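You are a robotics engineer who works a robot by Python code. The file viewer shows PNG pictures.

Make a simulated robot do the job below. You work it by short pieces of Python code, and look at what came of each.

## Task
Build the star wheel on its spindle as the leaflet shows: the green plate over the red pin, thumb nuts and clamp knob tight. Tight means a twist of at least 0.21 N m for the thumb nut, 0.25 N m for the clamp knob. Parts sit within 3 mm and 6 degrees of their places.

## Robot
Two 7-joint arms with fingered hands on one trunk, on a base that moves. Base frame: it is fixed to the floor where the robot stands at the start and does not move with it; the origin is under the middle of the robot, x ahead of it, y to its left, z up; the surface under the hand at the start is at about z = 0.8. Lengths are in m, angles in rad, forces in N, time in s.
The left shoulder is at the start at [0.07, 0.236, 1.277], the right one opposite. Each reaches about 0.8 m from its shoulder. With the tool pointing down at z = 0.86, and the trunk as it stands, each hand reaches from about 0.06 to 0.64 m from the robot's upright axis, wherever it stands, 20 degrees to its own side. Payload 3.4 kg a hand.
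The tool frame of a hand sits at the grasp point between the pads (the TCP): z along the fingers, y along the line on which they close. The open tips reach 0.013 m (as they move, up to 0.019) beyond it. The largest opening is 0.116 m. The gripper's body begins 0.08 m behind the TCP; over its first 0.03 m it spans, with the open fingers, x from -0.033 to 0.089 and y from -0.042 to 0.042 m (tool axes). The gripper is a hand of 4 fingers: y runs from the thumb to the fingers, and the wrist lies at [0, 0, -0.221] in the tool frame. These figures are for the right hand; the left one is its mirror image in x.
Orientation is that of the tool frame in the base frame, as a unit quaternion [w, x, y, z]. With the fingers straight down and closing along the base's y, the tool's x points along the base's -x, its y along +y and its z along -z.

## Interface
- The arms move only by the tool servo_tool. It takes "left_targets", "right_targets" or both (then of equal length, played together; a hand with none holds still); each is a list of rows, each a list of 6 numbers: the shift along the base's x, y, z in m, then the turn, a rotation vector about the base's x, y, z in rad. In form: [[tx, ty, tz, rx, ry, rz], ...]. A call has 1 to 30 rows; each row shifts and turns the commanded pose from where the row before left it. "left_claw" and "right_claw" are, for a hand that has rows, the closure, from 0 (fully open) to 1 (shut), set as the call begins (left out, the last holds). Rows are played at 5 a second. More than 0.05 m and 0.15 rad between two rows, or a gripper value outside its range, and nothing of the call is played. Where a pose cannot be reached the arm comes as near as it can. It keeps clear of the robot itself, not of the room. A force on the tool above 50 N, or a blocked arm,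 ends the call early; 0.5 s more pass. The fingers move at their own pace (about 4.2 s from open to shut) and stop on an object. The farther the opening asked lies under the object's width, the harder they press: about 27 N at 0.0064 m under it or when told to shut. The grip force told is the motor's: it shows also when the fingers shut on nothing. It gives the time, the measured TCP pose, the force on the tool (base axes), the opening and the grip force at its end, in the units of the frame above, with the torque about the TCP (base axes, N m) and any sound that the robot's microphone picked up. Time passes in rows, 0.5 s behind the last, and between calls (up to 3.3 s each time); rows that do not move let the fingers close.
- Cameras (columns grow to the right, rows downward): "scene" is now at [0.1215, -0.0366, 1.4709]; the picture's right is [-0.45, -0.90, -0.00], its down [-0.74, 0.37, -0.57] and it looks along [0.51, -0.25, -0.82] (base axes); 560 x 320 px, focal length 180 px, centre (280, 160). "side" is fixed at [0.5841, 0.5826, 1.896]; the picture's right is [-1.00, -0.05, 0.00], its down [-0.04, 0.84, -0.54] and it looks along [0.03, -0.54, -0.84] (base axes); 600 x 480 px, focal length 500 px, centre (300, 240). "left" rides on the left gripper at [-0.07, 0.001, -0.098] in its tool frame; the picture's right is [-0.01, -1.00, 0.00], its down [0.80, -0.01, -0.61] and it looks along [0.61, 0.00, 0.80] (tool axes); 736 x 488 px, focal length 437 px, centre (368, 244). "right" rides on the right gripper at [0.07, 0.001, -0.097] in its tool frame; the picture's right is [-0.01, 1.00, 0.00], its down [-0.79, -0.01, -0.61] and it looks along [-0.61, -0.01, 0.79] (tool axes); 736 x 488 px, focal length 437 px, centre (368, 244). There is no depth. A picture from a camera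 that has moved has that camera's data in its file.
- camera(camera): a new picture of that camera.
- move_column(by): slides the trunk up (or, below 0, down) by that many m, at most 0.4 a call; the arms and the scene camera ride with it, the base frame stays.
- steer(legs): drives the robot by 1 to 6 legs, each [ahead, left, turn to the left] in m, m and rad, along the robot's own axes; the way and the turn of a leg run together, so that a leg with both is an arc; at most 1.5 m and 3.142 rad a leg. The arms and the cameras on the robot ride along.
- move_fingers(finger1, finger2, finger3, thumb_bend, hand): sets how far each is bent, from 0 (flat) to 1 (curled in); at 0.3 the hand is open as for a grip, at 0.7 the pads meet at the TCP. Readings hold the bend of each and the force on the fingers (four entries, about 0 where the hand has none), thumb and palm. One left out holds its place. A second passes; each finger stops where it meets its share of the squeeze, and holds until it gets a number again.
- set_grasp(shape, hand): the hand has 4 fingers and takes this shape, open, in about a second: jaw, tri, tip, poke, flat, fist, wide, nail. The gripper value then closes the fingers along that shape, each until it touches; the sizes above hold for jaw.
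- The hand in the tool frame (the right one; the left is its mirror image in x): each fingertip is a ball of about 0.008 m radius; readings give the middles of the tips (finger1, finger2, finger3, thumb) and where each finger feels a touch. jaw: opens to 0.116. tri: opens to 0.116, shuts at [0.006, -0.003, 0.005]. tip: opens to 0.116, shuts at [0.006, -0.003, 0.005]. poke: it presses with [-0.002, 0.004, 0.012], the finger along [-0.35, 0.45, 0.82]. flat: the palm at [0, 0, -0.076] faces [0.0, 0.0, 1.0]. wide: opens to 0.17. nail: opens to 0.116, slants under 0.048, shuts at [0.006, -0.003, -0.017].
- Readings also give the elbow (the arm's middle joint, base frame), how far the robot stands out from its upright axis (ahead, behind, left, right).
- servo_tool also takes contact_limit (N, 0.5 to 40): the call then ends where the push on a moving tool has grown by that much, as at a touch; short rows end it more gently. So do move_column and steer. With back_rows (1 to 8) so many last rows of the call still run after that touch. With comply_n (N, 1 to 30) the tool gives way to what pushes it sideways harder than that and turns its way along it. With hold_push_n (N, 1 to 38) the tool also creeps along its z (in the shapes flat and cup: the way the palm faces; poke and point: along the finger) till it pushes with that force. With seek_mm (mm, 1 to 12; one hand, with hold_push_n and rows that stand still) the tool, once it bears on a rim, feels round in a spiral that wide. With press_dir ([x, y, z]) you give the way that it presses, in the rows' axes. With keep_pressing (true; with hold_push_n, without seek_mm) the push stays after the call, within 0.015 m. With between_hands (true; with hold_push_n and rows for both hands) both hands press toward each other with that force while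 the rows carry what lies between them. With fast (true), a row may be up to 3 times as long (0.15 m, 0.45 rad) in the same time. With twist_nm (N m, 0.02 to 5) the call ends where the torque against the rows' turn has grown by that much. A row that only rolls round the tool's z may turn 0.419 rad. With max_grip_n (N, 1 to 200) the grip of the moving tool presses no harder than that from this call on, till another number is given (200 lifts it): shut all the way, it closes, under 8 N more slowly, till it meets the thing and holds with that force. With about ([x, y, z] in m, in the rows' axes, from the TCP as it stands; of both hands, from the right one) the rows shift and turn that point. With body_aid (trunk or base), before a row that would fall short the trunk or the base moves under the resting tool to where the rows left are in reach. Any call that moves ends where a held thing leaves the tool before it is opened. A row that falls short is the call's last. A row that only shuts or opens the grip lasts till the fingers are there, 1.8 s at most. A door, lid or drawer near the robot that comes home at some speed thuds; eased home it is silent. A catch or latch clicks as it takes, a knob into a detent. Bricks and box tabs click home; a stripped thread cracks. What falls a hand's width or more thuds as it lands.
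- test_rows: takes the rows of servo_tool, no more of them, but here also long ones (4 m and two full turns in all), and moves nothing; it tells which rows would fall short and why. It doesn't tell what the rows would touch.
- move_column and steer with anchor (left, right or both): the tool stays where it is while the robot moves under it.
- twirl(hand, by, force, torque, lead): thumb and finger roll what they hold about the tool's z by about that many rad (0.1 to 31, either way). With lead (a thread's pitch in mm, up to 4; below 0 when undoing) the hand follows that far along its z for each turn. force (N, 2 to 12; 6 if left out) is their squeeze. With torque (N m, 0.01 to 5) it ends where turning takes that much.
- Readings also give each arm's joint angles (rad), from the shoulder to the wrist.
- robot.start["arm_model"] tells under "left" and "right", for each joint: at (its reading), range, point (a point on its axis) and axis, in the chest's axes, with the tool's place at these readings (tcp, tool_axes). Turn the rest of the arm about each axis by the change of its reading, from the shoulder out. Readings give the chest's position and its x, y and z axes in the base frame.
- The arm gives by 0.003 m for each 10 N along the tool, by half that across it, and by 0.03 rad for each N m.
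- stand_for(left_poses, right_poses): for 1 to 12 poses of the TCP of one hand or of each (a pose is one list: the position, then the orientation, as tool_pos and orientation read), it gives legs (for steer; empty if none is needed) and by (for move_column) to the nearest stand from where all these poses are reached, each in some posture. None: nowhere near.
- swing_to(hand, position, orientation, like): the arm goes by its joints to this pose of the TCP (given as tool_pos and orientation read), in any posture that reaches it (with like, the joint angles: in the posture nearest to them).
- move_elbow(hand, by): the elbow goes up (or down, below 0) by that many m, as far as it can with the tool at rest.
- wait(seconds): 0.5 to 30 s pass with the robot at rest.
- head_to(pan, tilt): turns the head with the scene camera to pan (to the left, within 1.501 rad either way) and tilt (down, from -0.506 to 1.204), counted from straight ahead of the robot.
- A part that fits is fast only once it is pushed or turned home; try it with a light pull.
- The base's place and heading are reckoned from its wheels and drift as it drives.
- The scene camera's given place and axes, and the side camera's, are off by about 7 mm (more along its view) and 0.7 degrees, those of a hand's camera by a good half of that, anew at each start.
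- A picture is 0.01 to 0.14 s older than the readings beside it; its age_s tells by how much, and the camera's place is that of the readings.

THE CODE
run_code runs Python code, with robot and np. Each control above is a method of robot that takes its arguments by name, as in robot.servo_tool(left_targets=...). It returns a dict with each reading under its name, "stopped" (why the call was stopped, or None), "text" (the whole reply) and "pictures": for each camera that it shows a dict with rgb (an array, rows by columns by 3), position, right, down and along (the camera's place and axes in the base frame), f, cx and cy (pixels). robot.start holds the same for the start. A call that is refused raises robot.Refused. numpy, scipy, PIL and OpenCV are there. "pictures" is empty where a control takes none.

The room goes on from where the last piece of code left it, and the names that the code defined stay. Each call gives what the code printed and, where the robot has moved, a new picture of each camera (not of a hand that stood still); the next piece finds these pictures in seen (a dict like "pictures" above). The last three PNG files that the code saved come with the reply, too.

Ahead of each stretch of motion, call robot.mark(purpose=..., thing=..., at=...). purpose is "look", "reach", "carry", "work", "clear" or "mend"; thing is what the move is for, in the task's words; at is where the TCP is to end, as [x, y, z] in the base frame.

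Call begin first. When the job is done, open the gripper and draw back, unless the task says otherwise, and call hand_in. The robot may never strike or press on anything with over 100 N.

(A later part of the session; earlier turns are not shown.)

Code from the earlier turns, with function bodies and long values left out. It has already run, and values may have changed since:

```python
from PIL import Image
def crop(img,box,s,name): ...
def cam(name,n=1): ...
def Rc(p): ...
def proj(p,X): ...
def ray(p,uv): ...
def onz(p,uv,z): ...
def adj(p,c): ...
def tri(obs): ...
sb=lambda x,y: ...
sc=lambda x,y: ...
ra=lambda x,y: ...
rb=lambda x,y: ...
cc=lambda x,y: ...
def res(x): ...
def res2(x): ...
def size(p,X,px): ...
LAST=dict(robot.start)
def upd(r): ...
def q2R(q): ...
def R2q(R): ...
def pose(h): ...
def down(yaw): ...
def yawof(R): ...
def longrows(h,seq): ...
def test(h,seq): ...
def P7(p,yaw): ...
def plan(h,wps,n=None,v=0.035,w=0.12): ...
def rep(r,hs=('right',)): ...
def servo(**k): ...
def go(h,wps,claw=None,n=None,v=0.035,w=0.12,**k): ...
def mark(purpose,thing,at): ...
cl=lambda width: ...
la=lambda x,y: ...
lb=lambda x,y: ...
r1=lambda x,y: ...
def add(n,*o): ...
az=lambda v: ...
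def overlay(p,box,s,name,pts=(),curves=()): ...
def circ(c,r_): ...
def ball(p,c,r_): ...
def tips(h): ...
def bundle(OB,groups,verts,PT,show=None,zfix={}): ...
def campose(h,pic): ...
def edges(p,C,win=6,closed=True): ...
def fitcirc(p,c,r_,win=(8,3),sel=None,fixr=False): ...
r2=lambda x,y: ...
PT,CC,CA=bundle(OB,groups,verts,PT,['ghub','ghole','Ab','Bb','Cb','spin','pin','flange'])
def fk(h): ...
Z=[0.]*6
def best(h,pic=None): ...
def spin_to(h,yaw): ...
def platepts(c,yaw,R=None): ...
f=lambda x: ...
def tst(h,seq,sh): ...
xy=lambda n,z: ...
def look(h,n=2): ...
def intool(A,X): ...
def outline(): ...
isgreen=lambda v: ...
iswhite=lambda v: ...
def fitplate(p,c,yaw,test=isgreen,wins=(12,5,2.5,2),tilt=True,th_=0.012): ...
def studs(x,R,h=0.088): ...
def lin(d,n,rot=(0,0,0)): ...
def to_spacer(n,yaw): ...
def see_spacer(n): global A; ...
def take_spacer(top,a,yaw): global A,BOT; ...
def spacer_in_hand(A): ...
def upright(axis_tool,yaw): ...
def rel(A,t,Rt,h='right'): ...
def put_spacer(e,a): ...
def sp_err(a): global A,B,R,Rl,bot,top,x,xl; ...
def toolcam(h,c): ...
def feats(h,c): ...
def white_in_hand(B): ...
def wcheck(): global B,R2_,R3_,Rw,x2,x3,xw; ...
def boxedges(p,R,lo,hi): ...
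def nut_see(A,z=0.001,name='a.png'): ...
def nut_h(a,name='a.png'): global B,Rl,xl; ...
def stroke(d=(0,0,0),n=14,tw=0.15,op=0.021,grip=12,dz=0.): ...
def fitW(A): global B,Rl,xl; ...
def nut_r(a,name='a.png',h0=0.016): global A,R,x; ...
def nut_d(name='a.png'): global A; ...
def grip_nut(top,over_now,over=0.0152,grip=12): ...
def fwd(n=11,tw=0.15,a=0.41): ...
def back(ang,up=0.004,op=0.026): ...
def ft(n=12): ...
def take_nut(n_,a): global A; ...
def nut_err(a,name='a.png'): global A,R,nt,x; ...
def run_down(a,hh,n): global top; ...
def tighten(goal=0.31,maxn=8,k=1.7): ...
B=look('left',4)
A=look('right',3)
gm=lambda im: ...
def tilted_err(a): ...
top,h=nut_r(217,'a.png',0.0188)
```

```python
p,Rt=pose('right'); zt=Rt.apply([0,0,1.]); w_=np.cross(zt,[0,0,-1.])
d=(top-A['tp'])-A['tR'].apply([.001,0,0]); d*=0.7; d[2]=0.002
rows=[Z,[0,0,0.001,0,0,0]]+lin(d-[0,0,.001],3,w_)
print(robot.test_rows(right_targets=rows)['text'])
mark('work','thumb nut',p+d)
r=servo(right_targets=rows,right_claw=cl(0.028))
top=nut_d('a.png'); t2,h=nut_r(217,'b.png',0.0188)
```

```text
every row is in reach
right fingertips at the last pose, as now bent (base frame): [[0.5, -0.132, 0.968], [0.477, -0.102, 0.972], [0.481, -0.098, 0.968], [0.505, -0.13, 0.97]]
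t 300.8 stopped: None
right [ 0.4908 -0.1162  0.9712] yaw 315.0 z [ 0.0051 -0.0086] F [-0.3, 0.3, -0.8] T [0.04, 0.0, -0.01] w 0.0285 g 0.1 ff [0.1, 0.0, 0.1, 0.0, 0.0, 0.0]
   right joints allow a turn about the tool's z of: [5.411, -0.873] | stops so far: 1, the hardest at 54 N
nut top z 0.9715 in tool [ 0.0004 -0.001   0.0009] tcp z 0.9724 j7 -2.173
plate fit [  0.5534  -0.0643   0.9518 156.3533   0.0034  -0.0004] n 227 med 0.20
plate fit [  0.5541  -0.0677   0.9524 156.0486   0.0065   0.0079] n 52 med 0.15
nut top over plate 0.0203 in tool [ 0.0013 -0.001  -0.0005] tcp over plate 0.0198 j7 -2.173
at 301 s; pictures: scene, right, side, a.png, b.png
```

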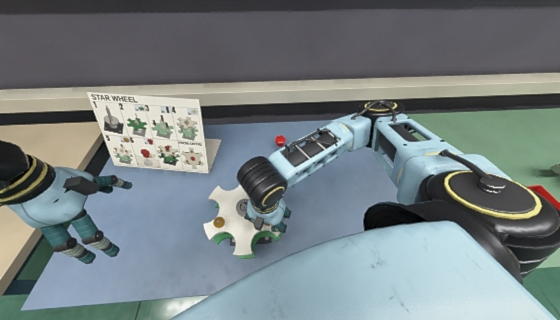

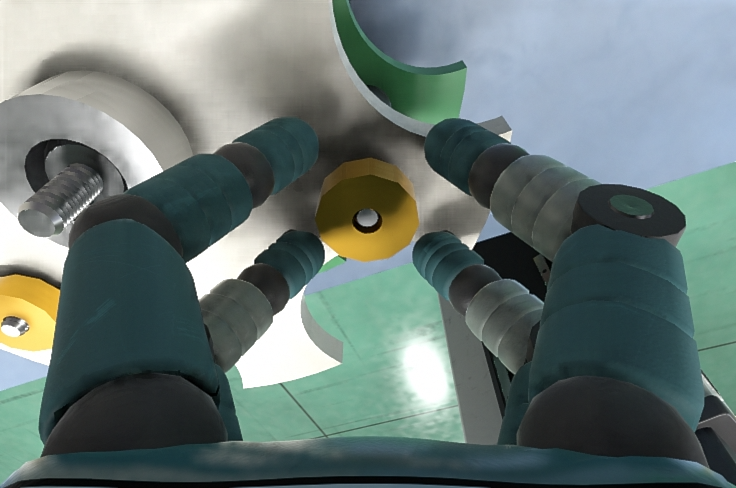

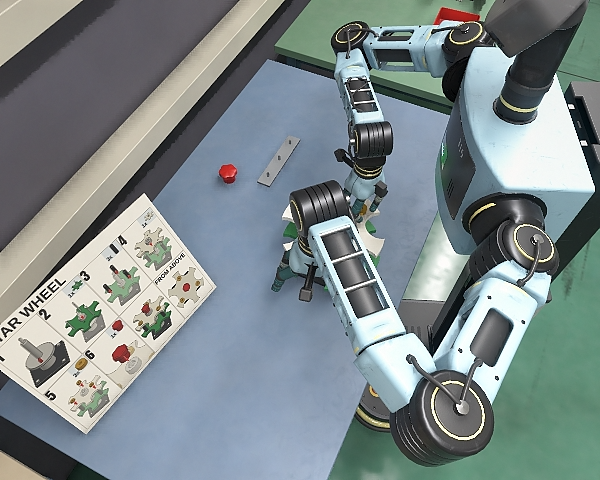

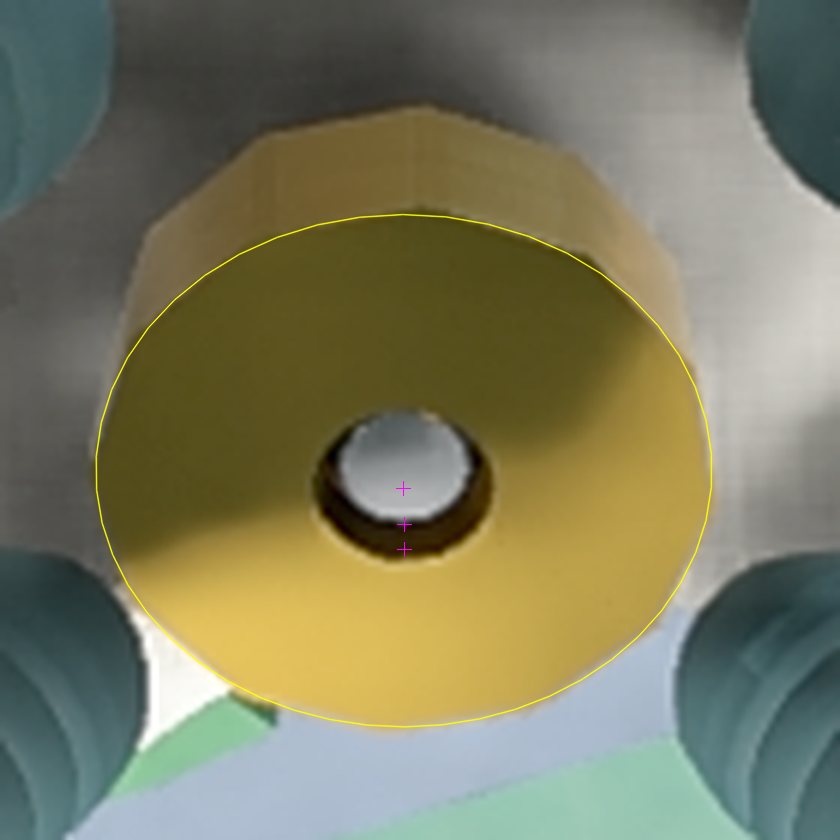

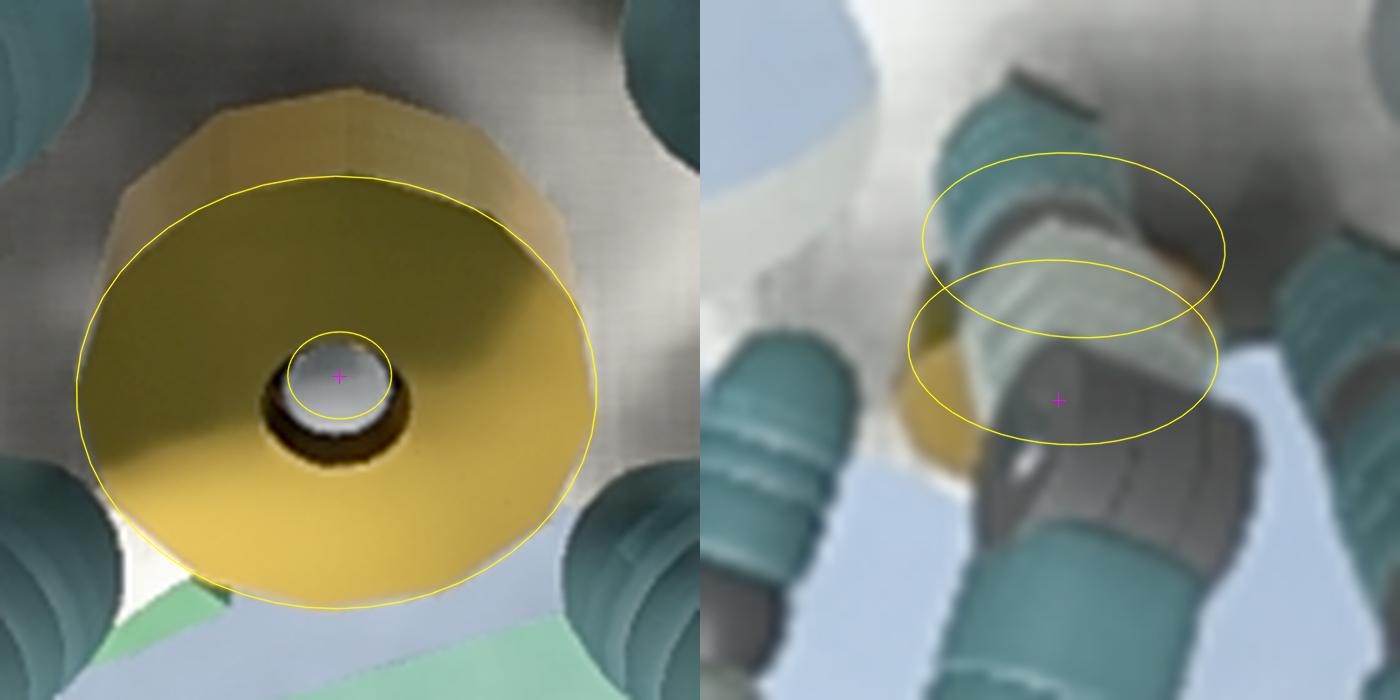

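```python
mark('work','thumb nut',pose('right')[0])
grip_nut(top-A['tR'].apply([.001,0,0]),0.0196,0.018)
r=servo(right_targets=[[0,0,0,0,0,-0.41]]*11,hold_push_n=2,twist_nm=0.15)
assert not r['stopped']
back(4.51,up=0.003); top=nut_d()
```

```text
t 302.4 stopped: None
right [ 0.4929 -0.1144  0.9704] yaw 315.1 z [ 0. -0.] F [0.4, 1.3, 0.8] T [-0.02, -0.03, -0.02] w 0.0 g 12.0 ff [3.3, 0.9, 3.3, 0.0, 0.0, 0.1]
   left_mean force: [-0.25, 0.01, -0.09] | right_mean force: [-0.05, 0.67, 0.08] | right_touch: [[0.0147, 0.003, 0.0062], [-0.0121, 0.0115, 0.005], [-0.0134, -0.0061, 0.0054], -] | right joints allow a turn about the tool's z of: [5.411, -0.873] | stops so far: 1, the hardest at 54 N
t 305.3 stopped: None
right [ 0.49   -0.1139  0.9685] yaw 56.1 z [0.0017 0.0054] F [-1.5, 0.6, 1.3] T [-0.03, 0.04, 0.03] w 0.0 g 12.1 ff [16.3, 10.9, 17.7, 0.1, 11.1, 0.0]
   right_touch: [[0.0147, 0.0016, 0.0043], [-0.0143, 0.004, 0.0036], [-0.0139, -0.0029, 0.0041], [0.0154, -0.0012, 0.0031]] | right joints allow a turn about the tool's z of: [0.873, -5.411] | stops so far: 1, the hardest at 54 N
t 309.1 stopped: None
right [ 0.49   -0.1145  0.9697] yaw 315.0 z [-0.0015 -0.0037] F [0.4, -0.1, 0.6] T [-0.03, 0.01, 0.0] w 0.0266 g 0.1 ff [0.0, 0.1, 0.0, 0.1, 0.1, 0.1]
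   right joints allow a turn about the tool's z of: [5.411, -0.873] | stops so far: 1, the hardest at 54 N
nut top z 0.9695 in tool [0.0022 0.0002 0.0008] tcp z 0.9703 j7 -2.112
at 309 s; pictures: scene, side, a.png
```

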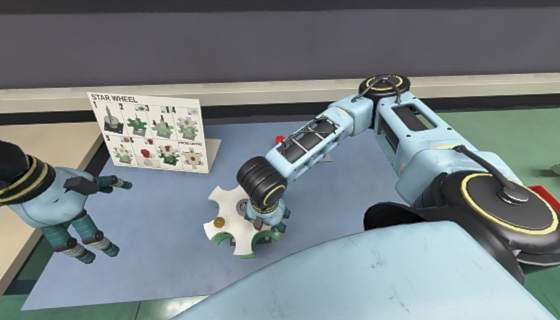

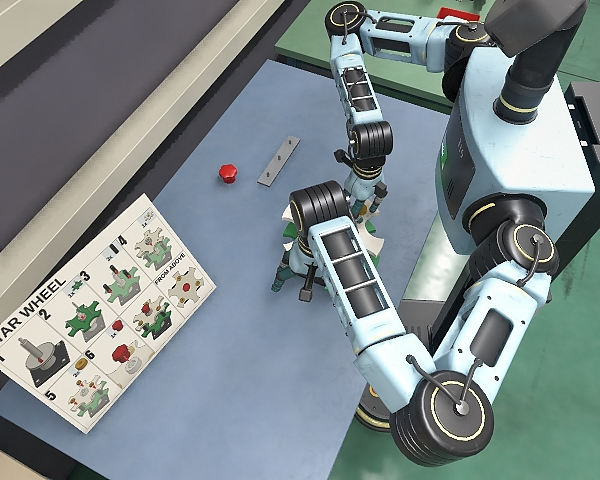

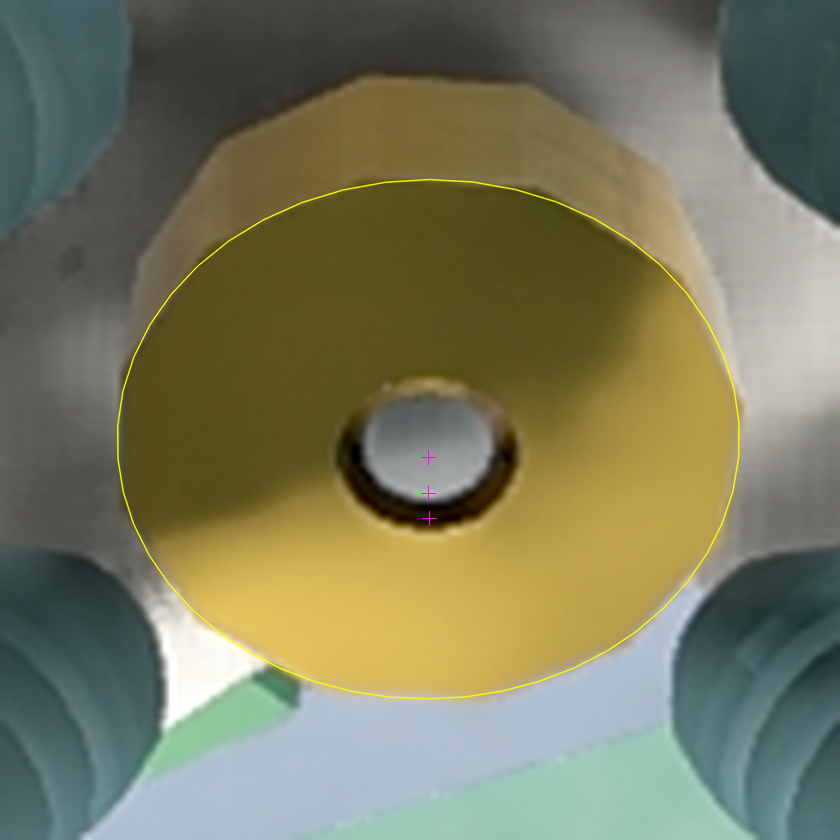

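```python
r=run_down(217,0.0178,4)
t2,h=nut_r(217,'b.png',0.0145)
```

```text
--- h 0.0178 over 0.018570294888285942
t 310.8 stopped: None
right [ 0.4912 -0.1146  0.97  ] yaw 314.8 z [ 0.0003 -0.0045] F [-1.1, -0.1, -0.8] T [-0.01, -0.01, 0.04] w 0.0 g 8.0 ff [9.3, 8.5, 8.1, 0.0, 10.1, 0.0]
   left_mean force: [0.01, -0.14, 0.09] | right_mean force: [-0.09, -0.08, 0.02] | right_touch: [[0.0154, 0.0031, 0.004], [-0.0146, 0.0037, 0.0043], [-0.0153, -0.0037, 0.0032], [0.0164, -0.0011, 0.0033]] | right joints allow a turn about the tool's z of: [5.411, -0.873] | stops so far: 1, the hardest at 54 N
t 313.6 stopped: None
right [ 0.4923 -0.1161  0.9693] yaw 53.6 z [-0.0036  0.0027] F [-3.1, 1.3, 0.6] T [0.05, -0.02, 0.02] w 0.0 g 11.5 ff [13.4, 9.6, 11.8, 0.0, 15.4, 0.0]
   right_touch: [[0.0158, 0.0035, 0.0042], [-0.014, 0.0033, 0.0031], [-0.0143, -0.003, 0.0028], [0.0164, -0.0023, 0.0043]] | right joints allow a turn about the tool's z of: [0.873, -5.411] | stops so far: 1, the hardest at 54 N
turned 4.558441613424508
t 317.4 stopped: None
right [ 0.4907 -0.115   0.9733] yaw 315.1 z [ 0.0018 -0.0008] F [0.1, 0.2, -0.3] T [-0.01, 0.02, 0.03] w 0.0274 g 0.0 ff [0.0, 0.0, 0.0, 0.0, 0.1, 0.0]
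   right joints allow a turn about the tool's z of: [5.411, -0.873] | stops so far: 1, the hardest at 54 N
nut top z 0.9698 in tool [0.001  0.0001 0.0039] tcp z 0.9737 j7 -2.1
--- h 0.0169 over 0.02082441810030104
t 319.0 stopped: None
right [ 0.4922 -0.1157  0.9677] yaw 314.9 z [ 0.0037 -0.0015] F [0.4, 0.7, -0.3] T [-0.01, 0.01, 0.04] w 0.0019 g 8.3 ff [4.1, 4.4, 2.3, 0.0, 5.6, 0.0]
   left_mean force: [0.12, -0.4, 0.01] | right_mean force: [0.21, 0.17, 0.04] | right_touch: [[0.0143, 0.0048, 0.0038], [-0.0126, 0.0045, 0.0037], [-0.0122, -0.0077, 0.0028], [0.0153, -0.0021, 0.0037]] | right joints allow a turn about the tool's z of: [5.411, -0.873] | stops so far: 1, the hardest at 54 N
t 322.4 stopped: None
right [ 0.4924 -0.1163  0.9677] yaw 53.3 z [ 0.0027 -0.0009] F [1.4, 2.2, -3.4] T [0.05, -0.03, 0.01] w 0.0 g 8.6 ff [8.0, 7.5, 7.3, 0.0, 10.3, 0.0]
   right_touch: [[0.0126, 0.0044, 0.0033], [-0.0131, 0.0026, 0.0026], [-0.013, -0.004, 0.0026], [0.0151, -0.0008, 0.0033]] | right joints allow a turn about the tool's z of: [0.698, -5.411] | stops so far: 1, the hardest at 54 N
turned 4.564572628542925
t 327.1 stopped: None
right [ 0.4918 -0.1164  0.9714] yaw 315.0 z [-0.0008 -0.0018] F [-0.3, 0.4, 0.8] T [0.05, -0.01, 0.01] w 0.0263 g 0.0 ff [0.1, 0.0, 0.1, 0.1, 0.1, 0.0]
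   right joints allow a turn about the tool's z of: [5.411, -0.873] | stops so far: 1, the hardest at 54 N
nut top z 0.9693 in tool [ 0.0016 -0.0001  0.0033] tcp z 0.9726 j7 -2.1
--- h 0.015999999999999997 over 0.019296615697079814
t 328.7 stopped: None
right [ 0.4913 -0.1159  0.9667] yaw 315.1 z [-0.0015 -0.0037] F [-2.5, 1.4, -0.7] T [-0.02, -0.04, 0.05] w 0.0007 g 9.8 ff [0.1, 6.8, 6.3, 0.0, 0.0, 0.0]
   left_mean force: [-0.16, -0.09, -0.16] | right_mean force: [-0.01, 0.18, 0.73] | right_touch: [-, [-0.0138, 0.0045, 0.0035], [-0.0131, -0.006, 0.0031], -] | right joints allow a turn about the tool's z of: [5.411, -0.873] | stops so far: 1, the hardest at 54 N
t 332.1 stopped: None
right [ 0.4919 -0.1161  0.9668] yaw 53.5 z [0.0018 0.0009] F [1.2, 0.7, -1.2] T [-0.04, 0.03, 0.07] w 0.0004 g 12.0 ff [10.5, 12.3, 9.2, 0.0, 10.4, 0.0]
   right_touch: [[0.0141, 0.0023, 0.003], [-0.0146, 0.0041, 0.0048], [-0.0131, -0.0056, 0.0032], [0.0155, -0.0005, 0.0032]] | right joints allow a turn about the tool's z of: [0.698, -5.411] | stops so far: 1, the hardest at 54 N
turned 4.565588010778138
t 336.6 stopped: None
right [ 0.4917 -0.1155  0.971 ] yaw 314.8 z [-0.0034 -0.0029] F [-0.6, 1.3, 0.2] T [-0.02, 0.01, -0.03] w 0.0254 g 0.1 ff [0.0, 0.0, 0.0, 0.0, 0.0, 0.0]
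   right joints allow a turn about the tool's z of: [5.411, -0.873] | stops so far: 1, the hardest at 54 N
nut top z 0.9691 in tool [0.0015 0.0002 0.0049] tcp z 0.9740 j7 -2.105
--- h 0.015099999999999997 over 0.020041515830812463
t 338.1 stopped: None
right [ 0.4918 -0.1153  0.9678] yaw 314.8 z [-0.0034 -0.0029] F [0.5, 0.8, 0.1] T [-0.04, -0.02, 0.03] w 0.0007 g 8.3 ff [7.4, 6.7, 6.4, 0.1, 8.4, 0.0]
   left_mean force: [-0.16, 0.05, -0.12] | right_mean force: [0.45, 0.58, 1.13] | right_touch: [[0.0149, 0.0048, 0.0025], [-0.0133, 0.0039, 0.0035], [-0.0143, -0.0033, 0.0039], [0.0157, -0.0025, 0.0033]] | right joints allow a turn about the tool's z of: [5.411, -0.873] | stops so far: 1, the hardest at 54 N
t 340.9 stopped: None
right [ 0.491  -0.1161  0.9667] yaw 53.2 z [-0.0072  0.0054] F [-3.4, 0.9, 0.0] T [0.17, 0.0, 0.07] w 0.0 g 11.9 ff [12.0, 9.2, 9.4, 0.0, 19.6, 0.1]
   right_touch: [[0.0149, 0.004, 0.0041], [-0.0143, 0.0034, 0.0028], [-0.0127, -0.0014, 0.0027], [0.0157, -0.0019, 0.0055]] | right joints allow a turn about the tool's z of: [0.873, -5.411] | stops so far: 1, the hardest at 54 N
turned 4.565595539557473
t 344.7 stopped: None
right [ 0.4918 -0.117   0.9706] yaw 315.0 z [ 0.0018 -0.0008] F [0.0, -1.1, 0.6] T [-0.01, -0.02, -0.02] w 0.0254 g 0.1 ff [0.0, 0.0, 0.1, 0.0, 0.0, 0.1]
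   right joints allow a turn about the tool's z of: [5.411, -0.873] | stops so far: 1, the hardest at 54 N
nut top z 0.9669 in tool [ 0.0023 -0.0009  0.0046] tcp z 0.9715 j7 -2.1
plate fit [  0.5538  -0.0642   0.952  158.1633   0.0039   0.0006] n 231 med 0.20
plate fit [  0.5548  -0.0691   0.9525 158.0748   0.0061   0.005 ] n 56 med 0.20
nut top over plate 0.0158 in tool [ 0.0032 -0.0009  0.0032] tcp over plate 0.0190 j7 -2.1
at 345 s; pictures: scene, side, a.png, b.png
```

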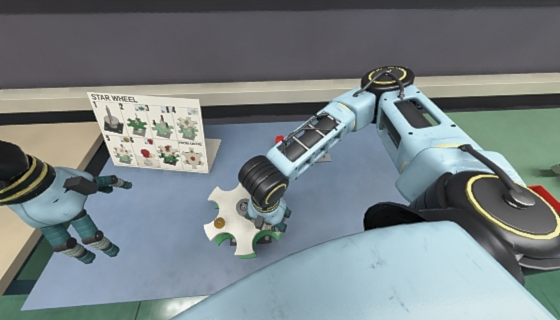

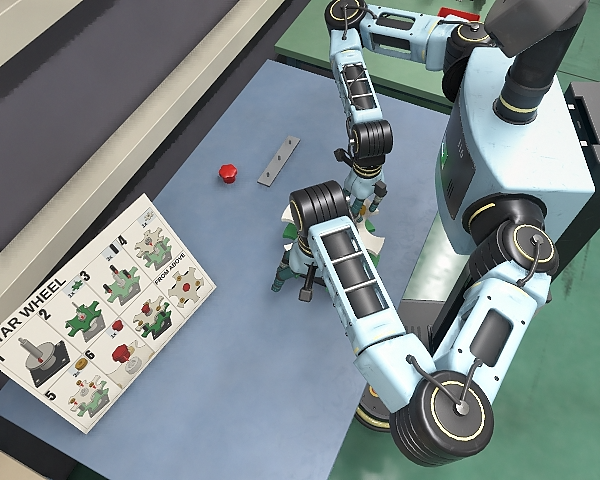

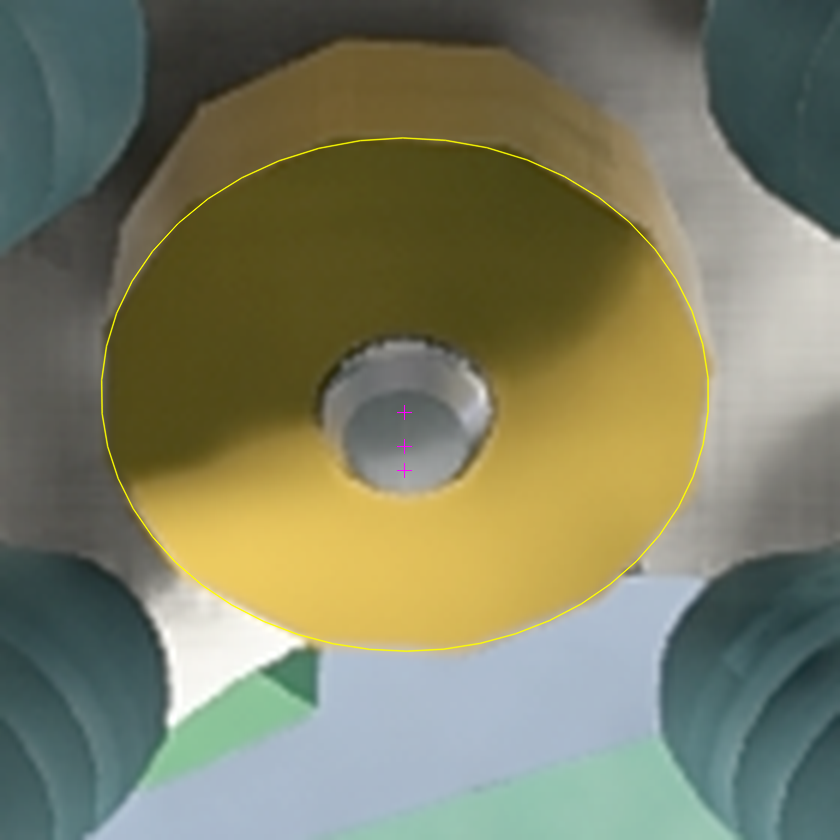

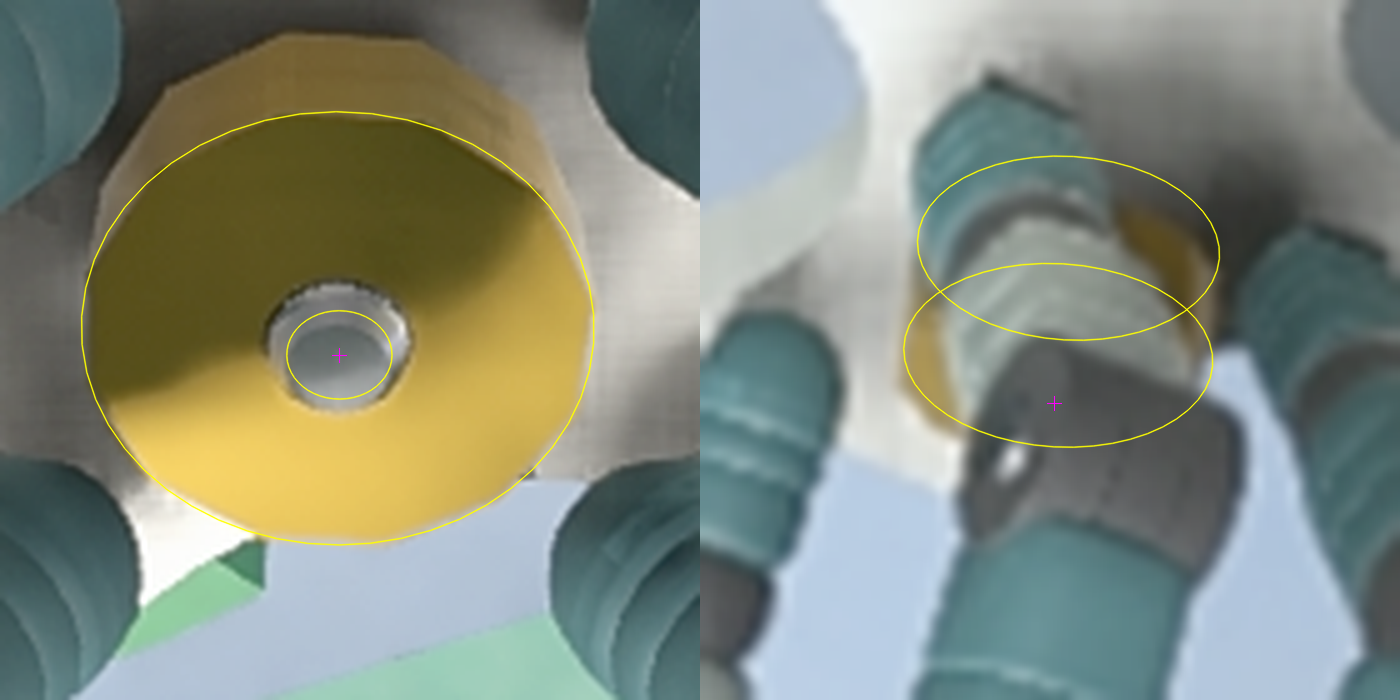

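```python
top=nut_d()
q=intool(A,top); hh=0.0143; over=hh+q[2]
grip_nut(top-A['tR'].apply([0.001,0,0]),over,over=0.016)
y0=yawof(pose('right')[1])
r=servo(right_targets=[[0,0,0,0,0,-0.41]]*5+[[0,0,0,0,0,-0.28]]*9,twist_nm=0.15)
print('turned',np.radians((y0-yawof(pose('right')[1])+10)%360-10),LAST['right_joint angles'])
```

```text
nut top z 0.9669 in tool [ 0.0023 -0.0009  0.0046] tcp z 0.9715 j7 -2.1
t 346.8 stopped: None
right [ 0.4917 -0.1155  0.9677] yaw 315.1 z [ 0. -0.] F [-0.4, 1.5, -0.3] T [0.03, 0.01, 0.03] w 0.0031 g 12.2 ff [9.2, 10.7, 9.2, 0.1, 9.4, 0.0]
   left_mean force: [-0.06, 0.04, -0.02] | right_mean force: [-0.1, 0.17, 0.21] | right_touch: [[0.0154, 0.004, 0.0029], [-0.0156, 0.0036, 0.0025], [-0.0151, -0.0023, 0.0023], [0.0162, -0.0006, 0.0024]] | right joints allow a turn about the tool's z of: [5.411, -0.873] | stops so far: 1, the hardest at 54 N
t 349.4 stopped: stopped in row 11 (right hand): the torque grew by the amount asked; the commanded pose is now the measured one
right [ 0.4913 -0.115   0.9674] yaw 133.6 z [-0.0068 -0.0058] F [-2.9, 2.9, 0.0] T [0.01, 0.05, 0.09] w 0.0015 g 12.3 ff [18.3, 12.2, 16.3, 0.0, 0.0, 0.0]
   right_touch: [[0.015, 0.0028, 0.002], [-0.0162, 0.0029, 0.0028], [-0.0159, -0.002, 0.0018], -] | right joints allow a turn about the tool's z of: [2.269, -4.014] | stops so far: 1, the hardest at 54 N | stopped in row 11 (right hand): the torque grew by the amount asked; the commanded pose is now the measured one
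turned 3.1675982659022823 [1.115, 0.646, -1.538, 2.403, 1.154, -1.676, 0.963]
at 349 s; pictures: scene, right, side, a.png
```

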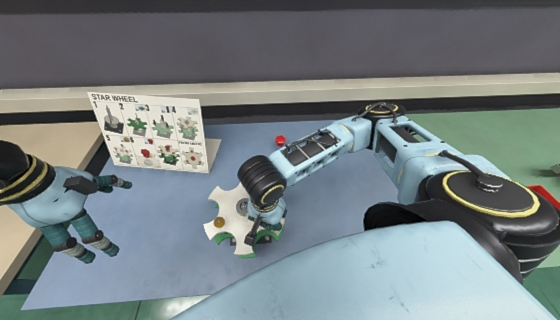

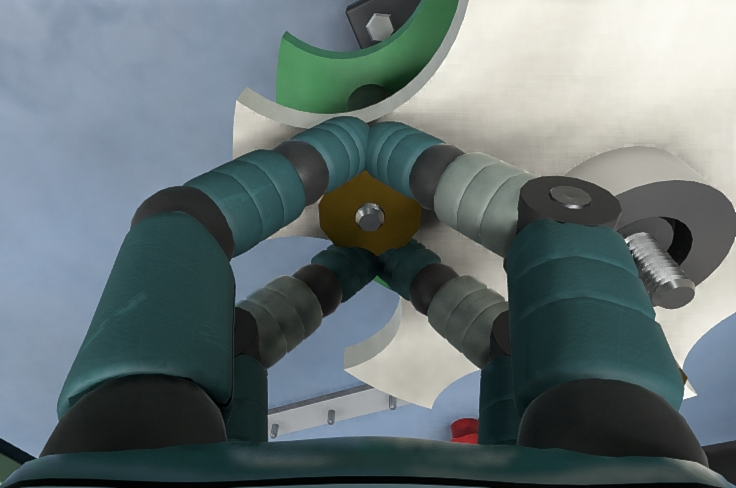

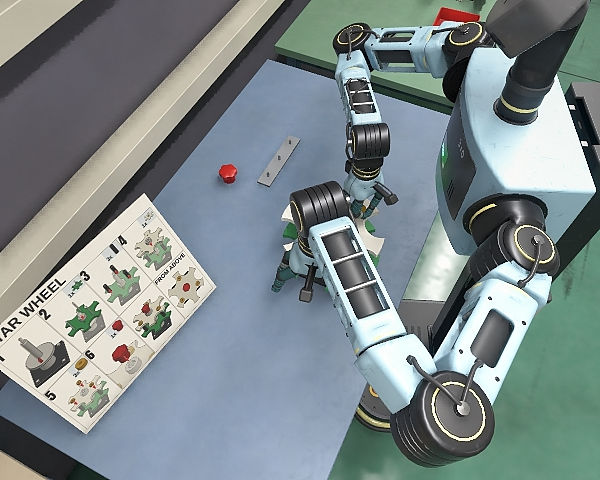

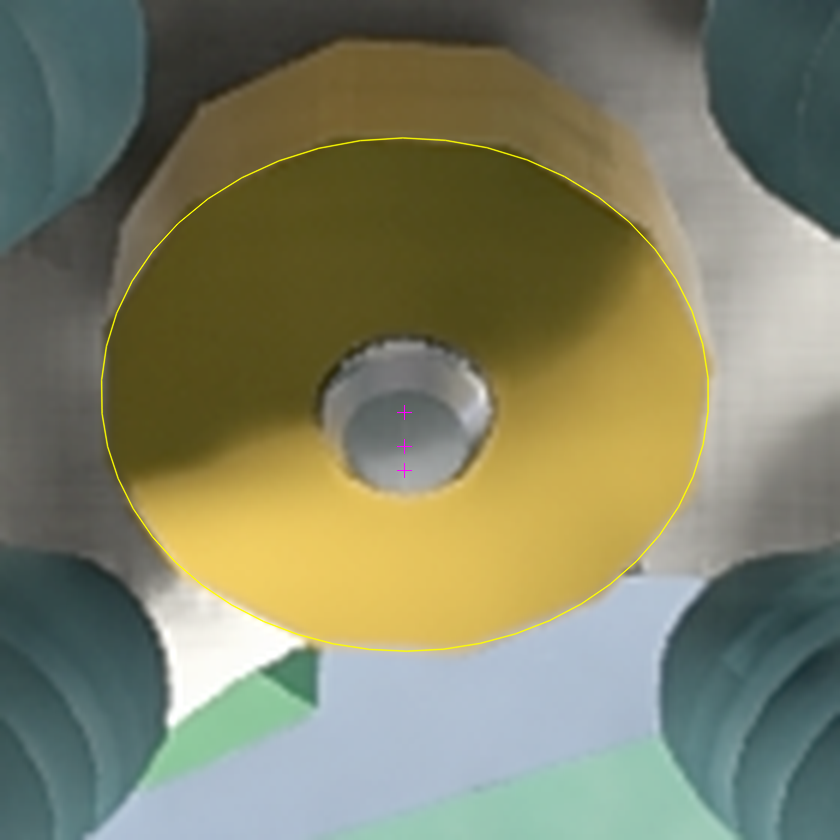

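```python
r=tighten(0.31,maxn=4)
t2,h=nut_r(217,'b.png',0.0137)
```

```text
t 350.3 stopped: None
right [ 0.4939 -0.1144  0.9669] yaw 125.5 z [-0.009  -0.0044] F [-1.1, 0.5, 0.9] T [-0.01, -0.04, 0.4] w 0.0013 g 12.8 ff [0.1, 0.0, 30.7, 0.0, 0.0, 0.1]
   right_touch: [-, -, [-0.015, -0.0036, 0.0018], -] | right joints allow a turn about the tool's z of: [2.094, -4.189] | stops so far: 1, the hardest at 54 N
plate fit [  0.5546  -0.064    0.9524 157.6715   0.0037  -0.0046] n 233 med 0.20
plate fit [  0.5505  -0.0681   0.953  157.3614  -0.006   -0.0039] n 60 med 0.18
nut top over plate 0.0124 in tool [ 0.0014 -0.0005  0.0028] tcp over plate 0.0152 j7 1.1
at 350 s; pictures: scene, right, side, b.png
```

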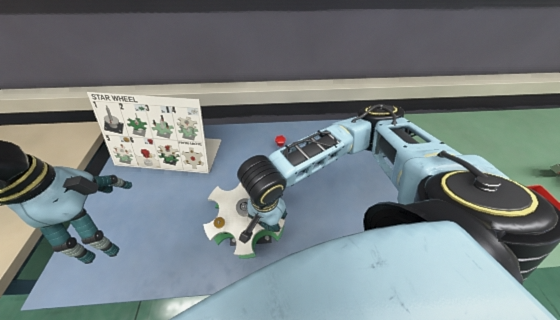

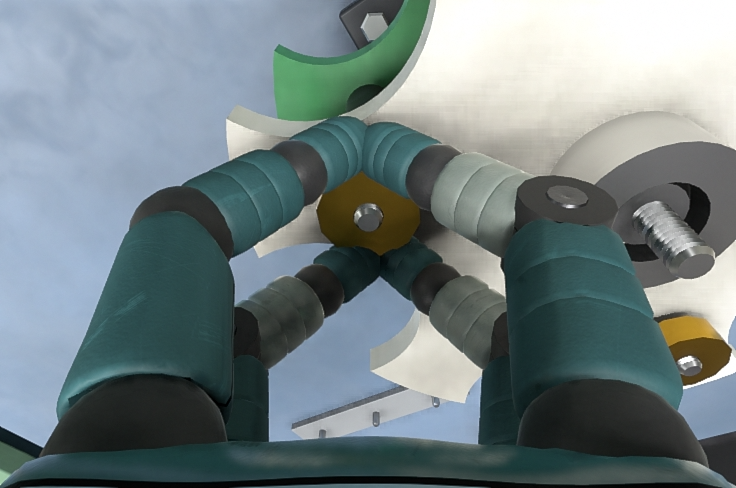

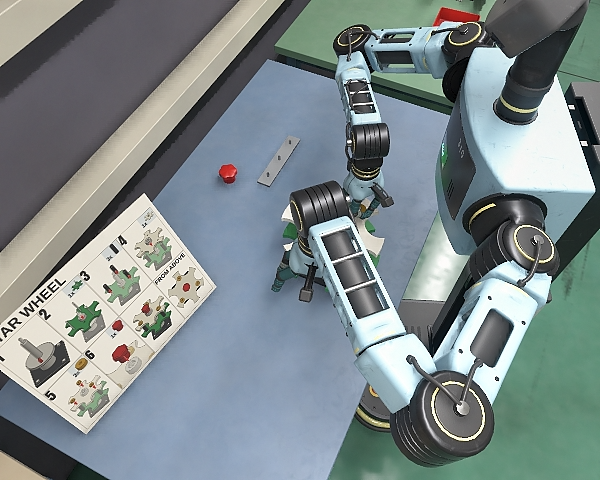

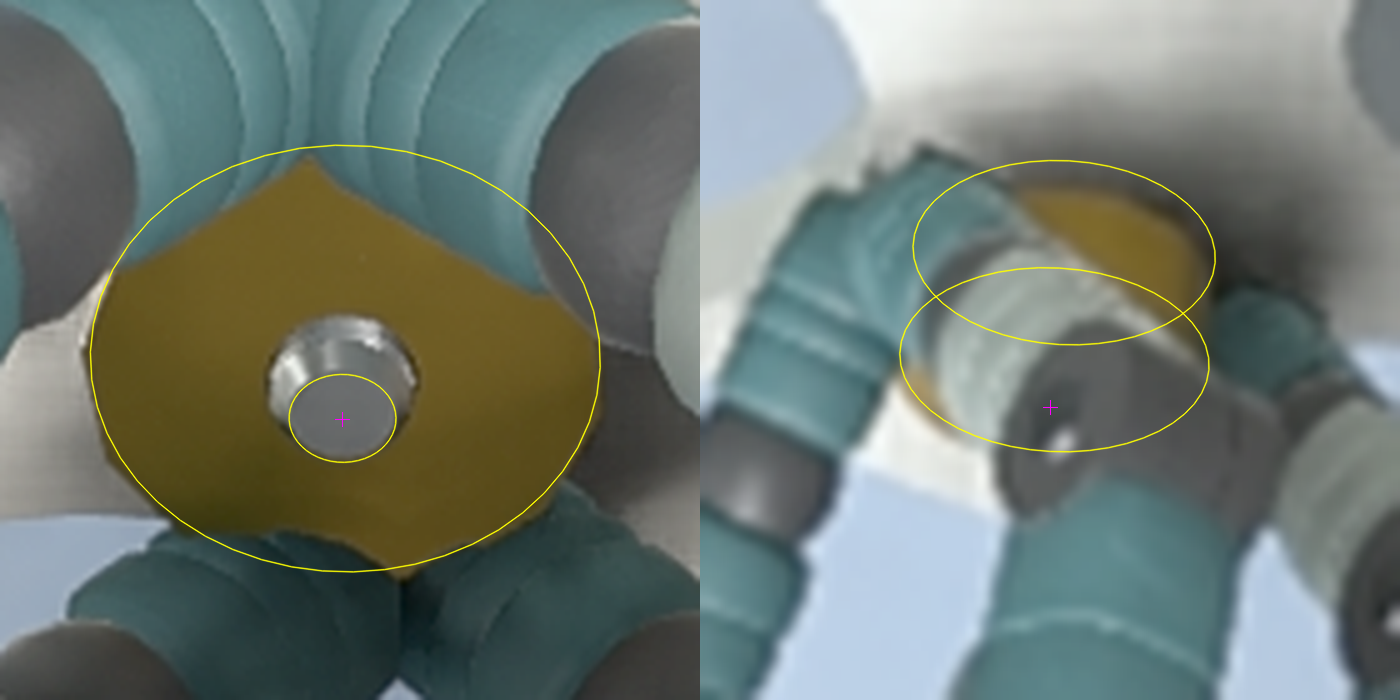

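```python
for i in range(3):
    rr=robot.camera(camera='side'); print(rr.get('clock'),rr.get('right_ft_torque'),rr.get('right_ft_force'),rr.get('right_finger forces'))
print(CC)
print(LAST['right_joint angles'], LAST.get('trunk travel'), {k:v for k,v in LAST.items() if 'chest' in k or 'trunk' in k})
```

```text
None None None None
None None None None
None None None None
{'S': array([-0.0017, -0.0028,  0.0001,  0.0003, -0.0059, -0.0041]), 'R': array([-0.0023,  0.0017, -0.0049, -0.0028,  0.0029, -0.0061]), 'C': array([ 0.0012,  0.0006, -0.0031, -0.0003,  0.0067, -0.0058]), 'L': array([-0.0028, -0.0022,  0.0074, -0.0008,  0.0001, -0.0009])}
[1.094, 0.644, -1.52, 2.402, 1.147, -1.689, 1.1] None {'trunk travel left (down, up)': [-0.779, 0.161], 'chest position': [0.2346, -0.0389, 1.273], 'chest axes': [[1.0, -0.0032, -0.0017], [0.0032, 1.0, -0.0009], [0.0017, 0.0008, 1.0]]}
at 350 s; pictures: none, as the robot has not moved
```

```python
r=upd(robot.wait(seconds=0.5)); rep(r)
S=adj(cam('side',8),CC['S']); C=adj(cam('scene',8),CC['C'])
k0=np.array([0.840,-0.328,0.833])
i1=overlay(S,(208,153,248,193),17,'a.png',[k0],[circ(k0,.0245),circ(k0-[0,0,.033],.0175)])
i2=overlay(C,(268,128,294,154),680/26,'a.png',[k0],[circ(k0,.0245)])
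Image.fromarray(np.hstack([i1,i2[:680,:680]])).save('a.png')
crop(S['rgb'],(85,270,205,400),8,'b.png')
```

```text
t 350.8 stopped: None
right [ 0.4939 -0.1144  0.9669] yaw 125.6 z [-0.009  -0.0044] F [-1.7, 0.6, 0.4] T [0.01, -0.06, 0.38] w 0.0013 g 11.9 ff [0.0, 0.1, 30.0, 0.0, 0.0, 0.1]
   left_mean force: [0.09, 0.18, -0.34] | right_mean force: [-1.48, 1.26, 0.99] | right_touch: [-, -, [-0.0149, -0.0032, 0.0024], -] | stops so far: 1, the hardest at 54 N
at 351 s; pictures: scene, side, a.png, b.png
```

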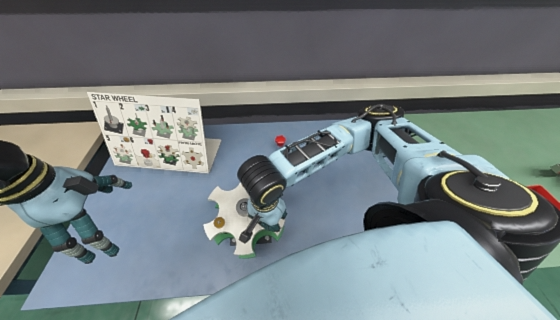

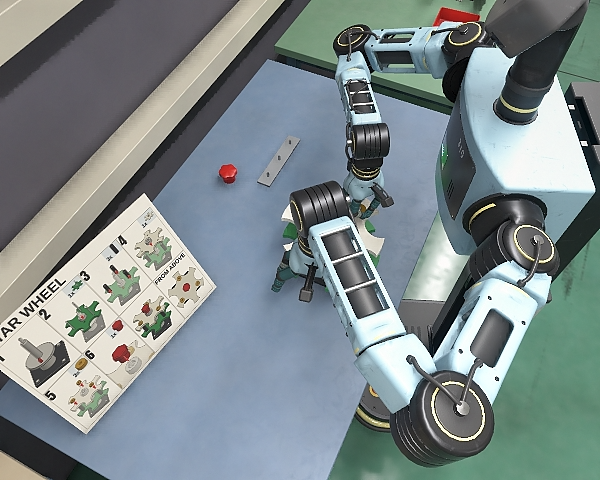

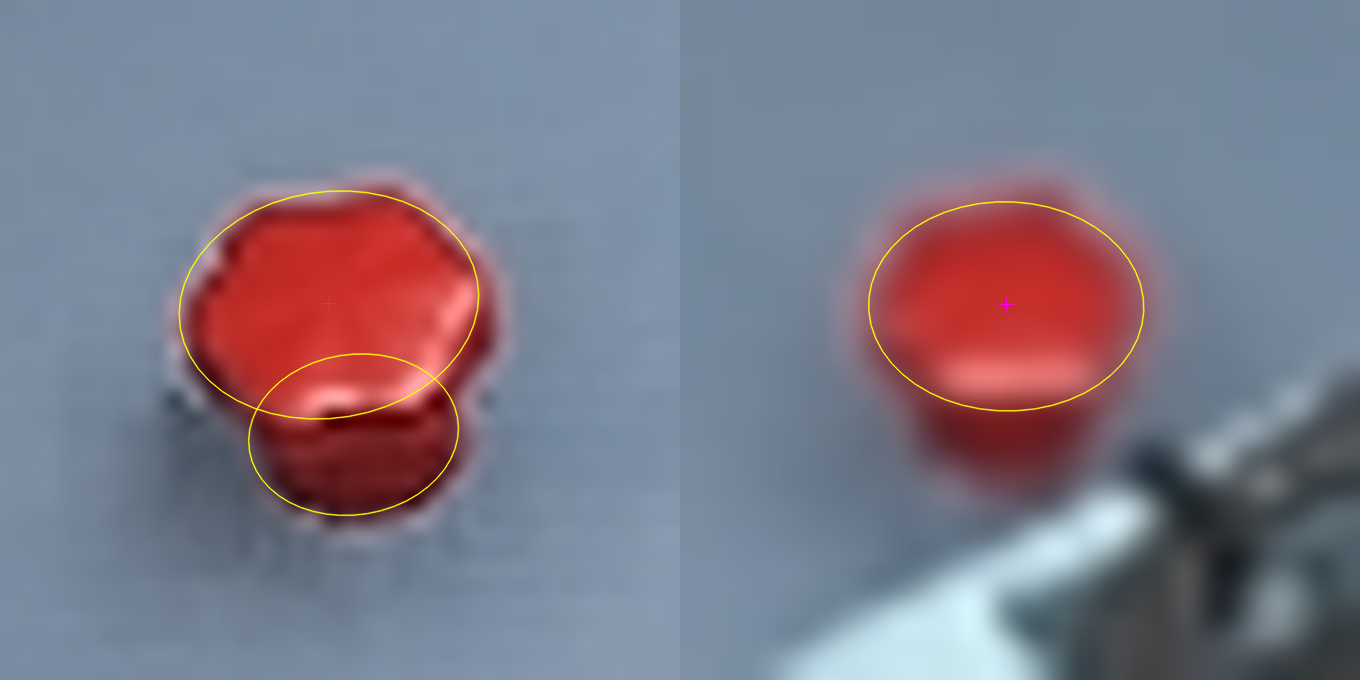

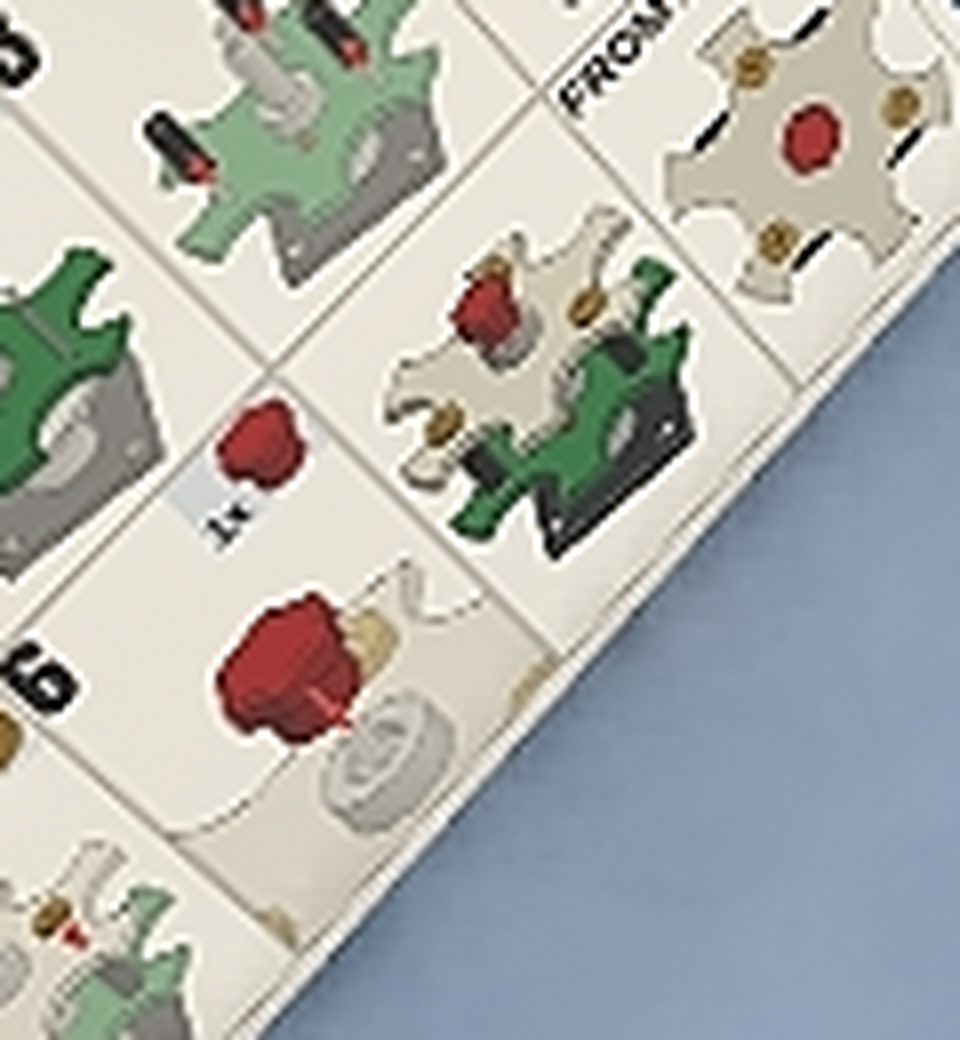

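```python
def lobes(c,ph,R1=.025,amp=.0035,n=120):
    t=np.linspace(0,2*np.pi,n,endpoint=False); rr=R1-amp/2+amp/2*np.cos(6*(t-np.radians(ph)))
    return np.array(c)+np.c_[rr*np.cos(t),rr*np.sin(t),0*t]
for u in [(395,185),(485,285),(190,340),(245,212)]:
    X=onz(S,(208+u[0]/17,153+u[1]/17),0.831); d=X-[0.839,-0.328,0.831]; print(np.degrees(np.arctan2(d[1],d[0]))%360,np.degrees(np.arctan2(d[1],d[0]))%60,np.linalg.norm(d))
p,Rt=pose('right')
for yaw in (200,230,260):
  for z in (0.87,0.829):
    wps=[(p+[0,0,.05],130),([0.62,-0.24,1.03],170),([0.80,-0.32,0.94],yaw),([0.839,-0.328,z],yaw)]
    print(yaw,z,robot.test_rows(right_targets=plan('right',wps))['text'][:600])
```

```text
257.78552523219815 17.785525232198168 0.02860342011828288
196.61809833876464 16.61809833876464 0.02466603872923496
17.135757450018218 17.135757450018218 0.024293590736357167
310.8764850140336 10.876485014033648 0.027527154647383395
200 0.87 every row is in reach
right fingertips at the last pose, as now bent (base frame): [[0.819, -0.332, 0.867], [0.853, -0.316, 0.865], [0.857, -0.326, 0.867], [0.822, -0.342, 0.865]]
200 0.829 every row is in reach
right fingertips at the last pose, as now bent (base frame): [[0.819, -0.332, 0.826], [0.854, -0.316, 0.824], [0.857, -0.326, 0.826], [0.823, -0.342, 0.824]]
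230 0.87 every row is in reach
right fingertips at the last pose, as now bent (base frame): [[0.823, -0.341, 0.867], [0.844, -0.31, 0.865], [0.853, -0.317, 0.867], [0.831, -0.349, 0.865]]
230 0.829 every row is in reach
right fingertips at the last pose, as now bent (base frame): [[0.823, -0.341, 0.826], [0.844, -0.31, 0.824], [0.853, -0.317, 0.826], [0.831, -0.349, 0.824]]
260 0.87 every row is in reach
right fingertips at the last pose, as now bent (base frame): [[0.831, -0.347, 0.867], [0.834, -0.309, 0.865], [0.845, -0.311, 0.867], [0.842, -0.349, 0.865]]
260 0.829 every row is in reach
right fingertips at the last pose, as now bent (base frame): [[0.831, -0.348, 0.826], [0.834, -0.309, 0.824], [0.845, -0.311, 0.826], [0.841, -0.35, 0.824]]
at 351 s; pictures: scene, side
```

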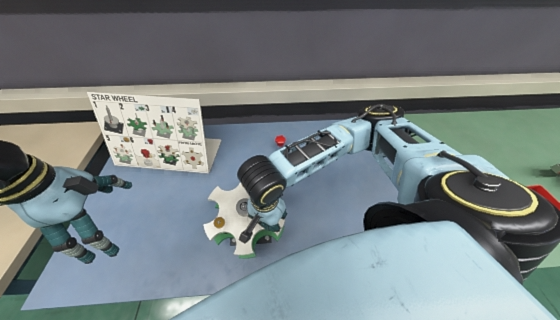

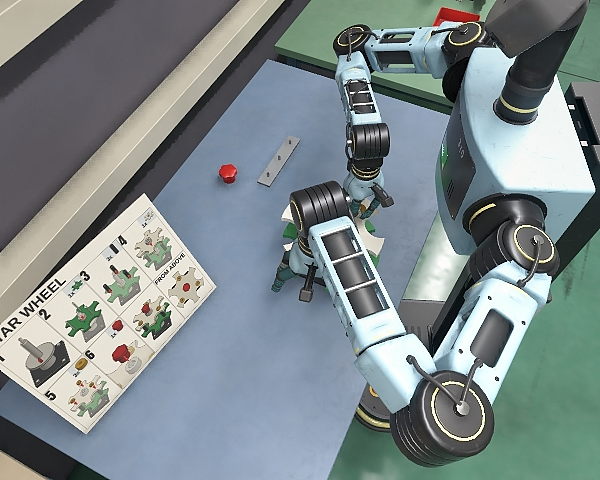

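```python
p,Rt=pose('right')
mark('clear','thumb nut',p+[0,0,.05])
r=servo(right_targets=[Z,Z,[0,0,.002,0,0,0],[0,0,.006,0,0,0],[0,0,.014,0,0,0],[0,0,.018,0,0,0],[0,0,.012,0,0,0]],right_claw=cl(0.032))
assert not r['stopped']
Anut3=look('right',2)
K=np.array([0.839,-0.328,0.833]); tgt=K+[0,0,0.045]
mark('reach','clamp knob',tgt)
r=go('right',[([0.60,-0.235,1.025],165),([0.80,-0.32,0.94],218),(tgt,226)],claw=cl(0.072))
print(LAST['right_joint angles'],LAST['chest position'],pose('left')[0])
A=look('right',4)
overlay(A,(268,40,468,240),4,'a.png',[K],[lobes(K-[0,0,.002],16)])
Image.fromarray(Anut3['rgb']).save('b.png')
```

```text
t 354.0 stopped: None
right [ 0.4922 -0.1155  1.0188] yaw 125.0 z [-0.0108 -0.0034] F [-0.1, 0.7, 0.6] T [-0.01, -0.01, 0.0] w 0.0328 g 0.0 ff [0.0, 0.0, 0.0, 0.0, 0.0, 0.0]
   right joints allow a turn about the tool's z of: [1.92, -4.189] | stops so far: 1, the hardest at 54 N
t 359.3 stopped: None
right [ 0.8403 -0.3298  0.8771] yaw 225.8 z [-0.0045  0.0003] F [-0.5, -0.3, -0.6] T [0.01, -0.01, -0.03] w 0.0712 g 0.1 ff [0.0, 0.1, 0.0, 0.1, 0.1, 0.1]
   right joints allow a turn about the tool's z of: [5.236, -0.698] | stops so far: 1, the hardest at 54 N
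[1.197, 0.417, -1.374, 0.632, 1.337, -1.323, -2.164] [0.2358, -0.0395, 1.2714] [0.5887 0.1687 1.1207]
at 359 s; pictures: scene, right, side, a.png, b.png
```

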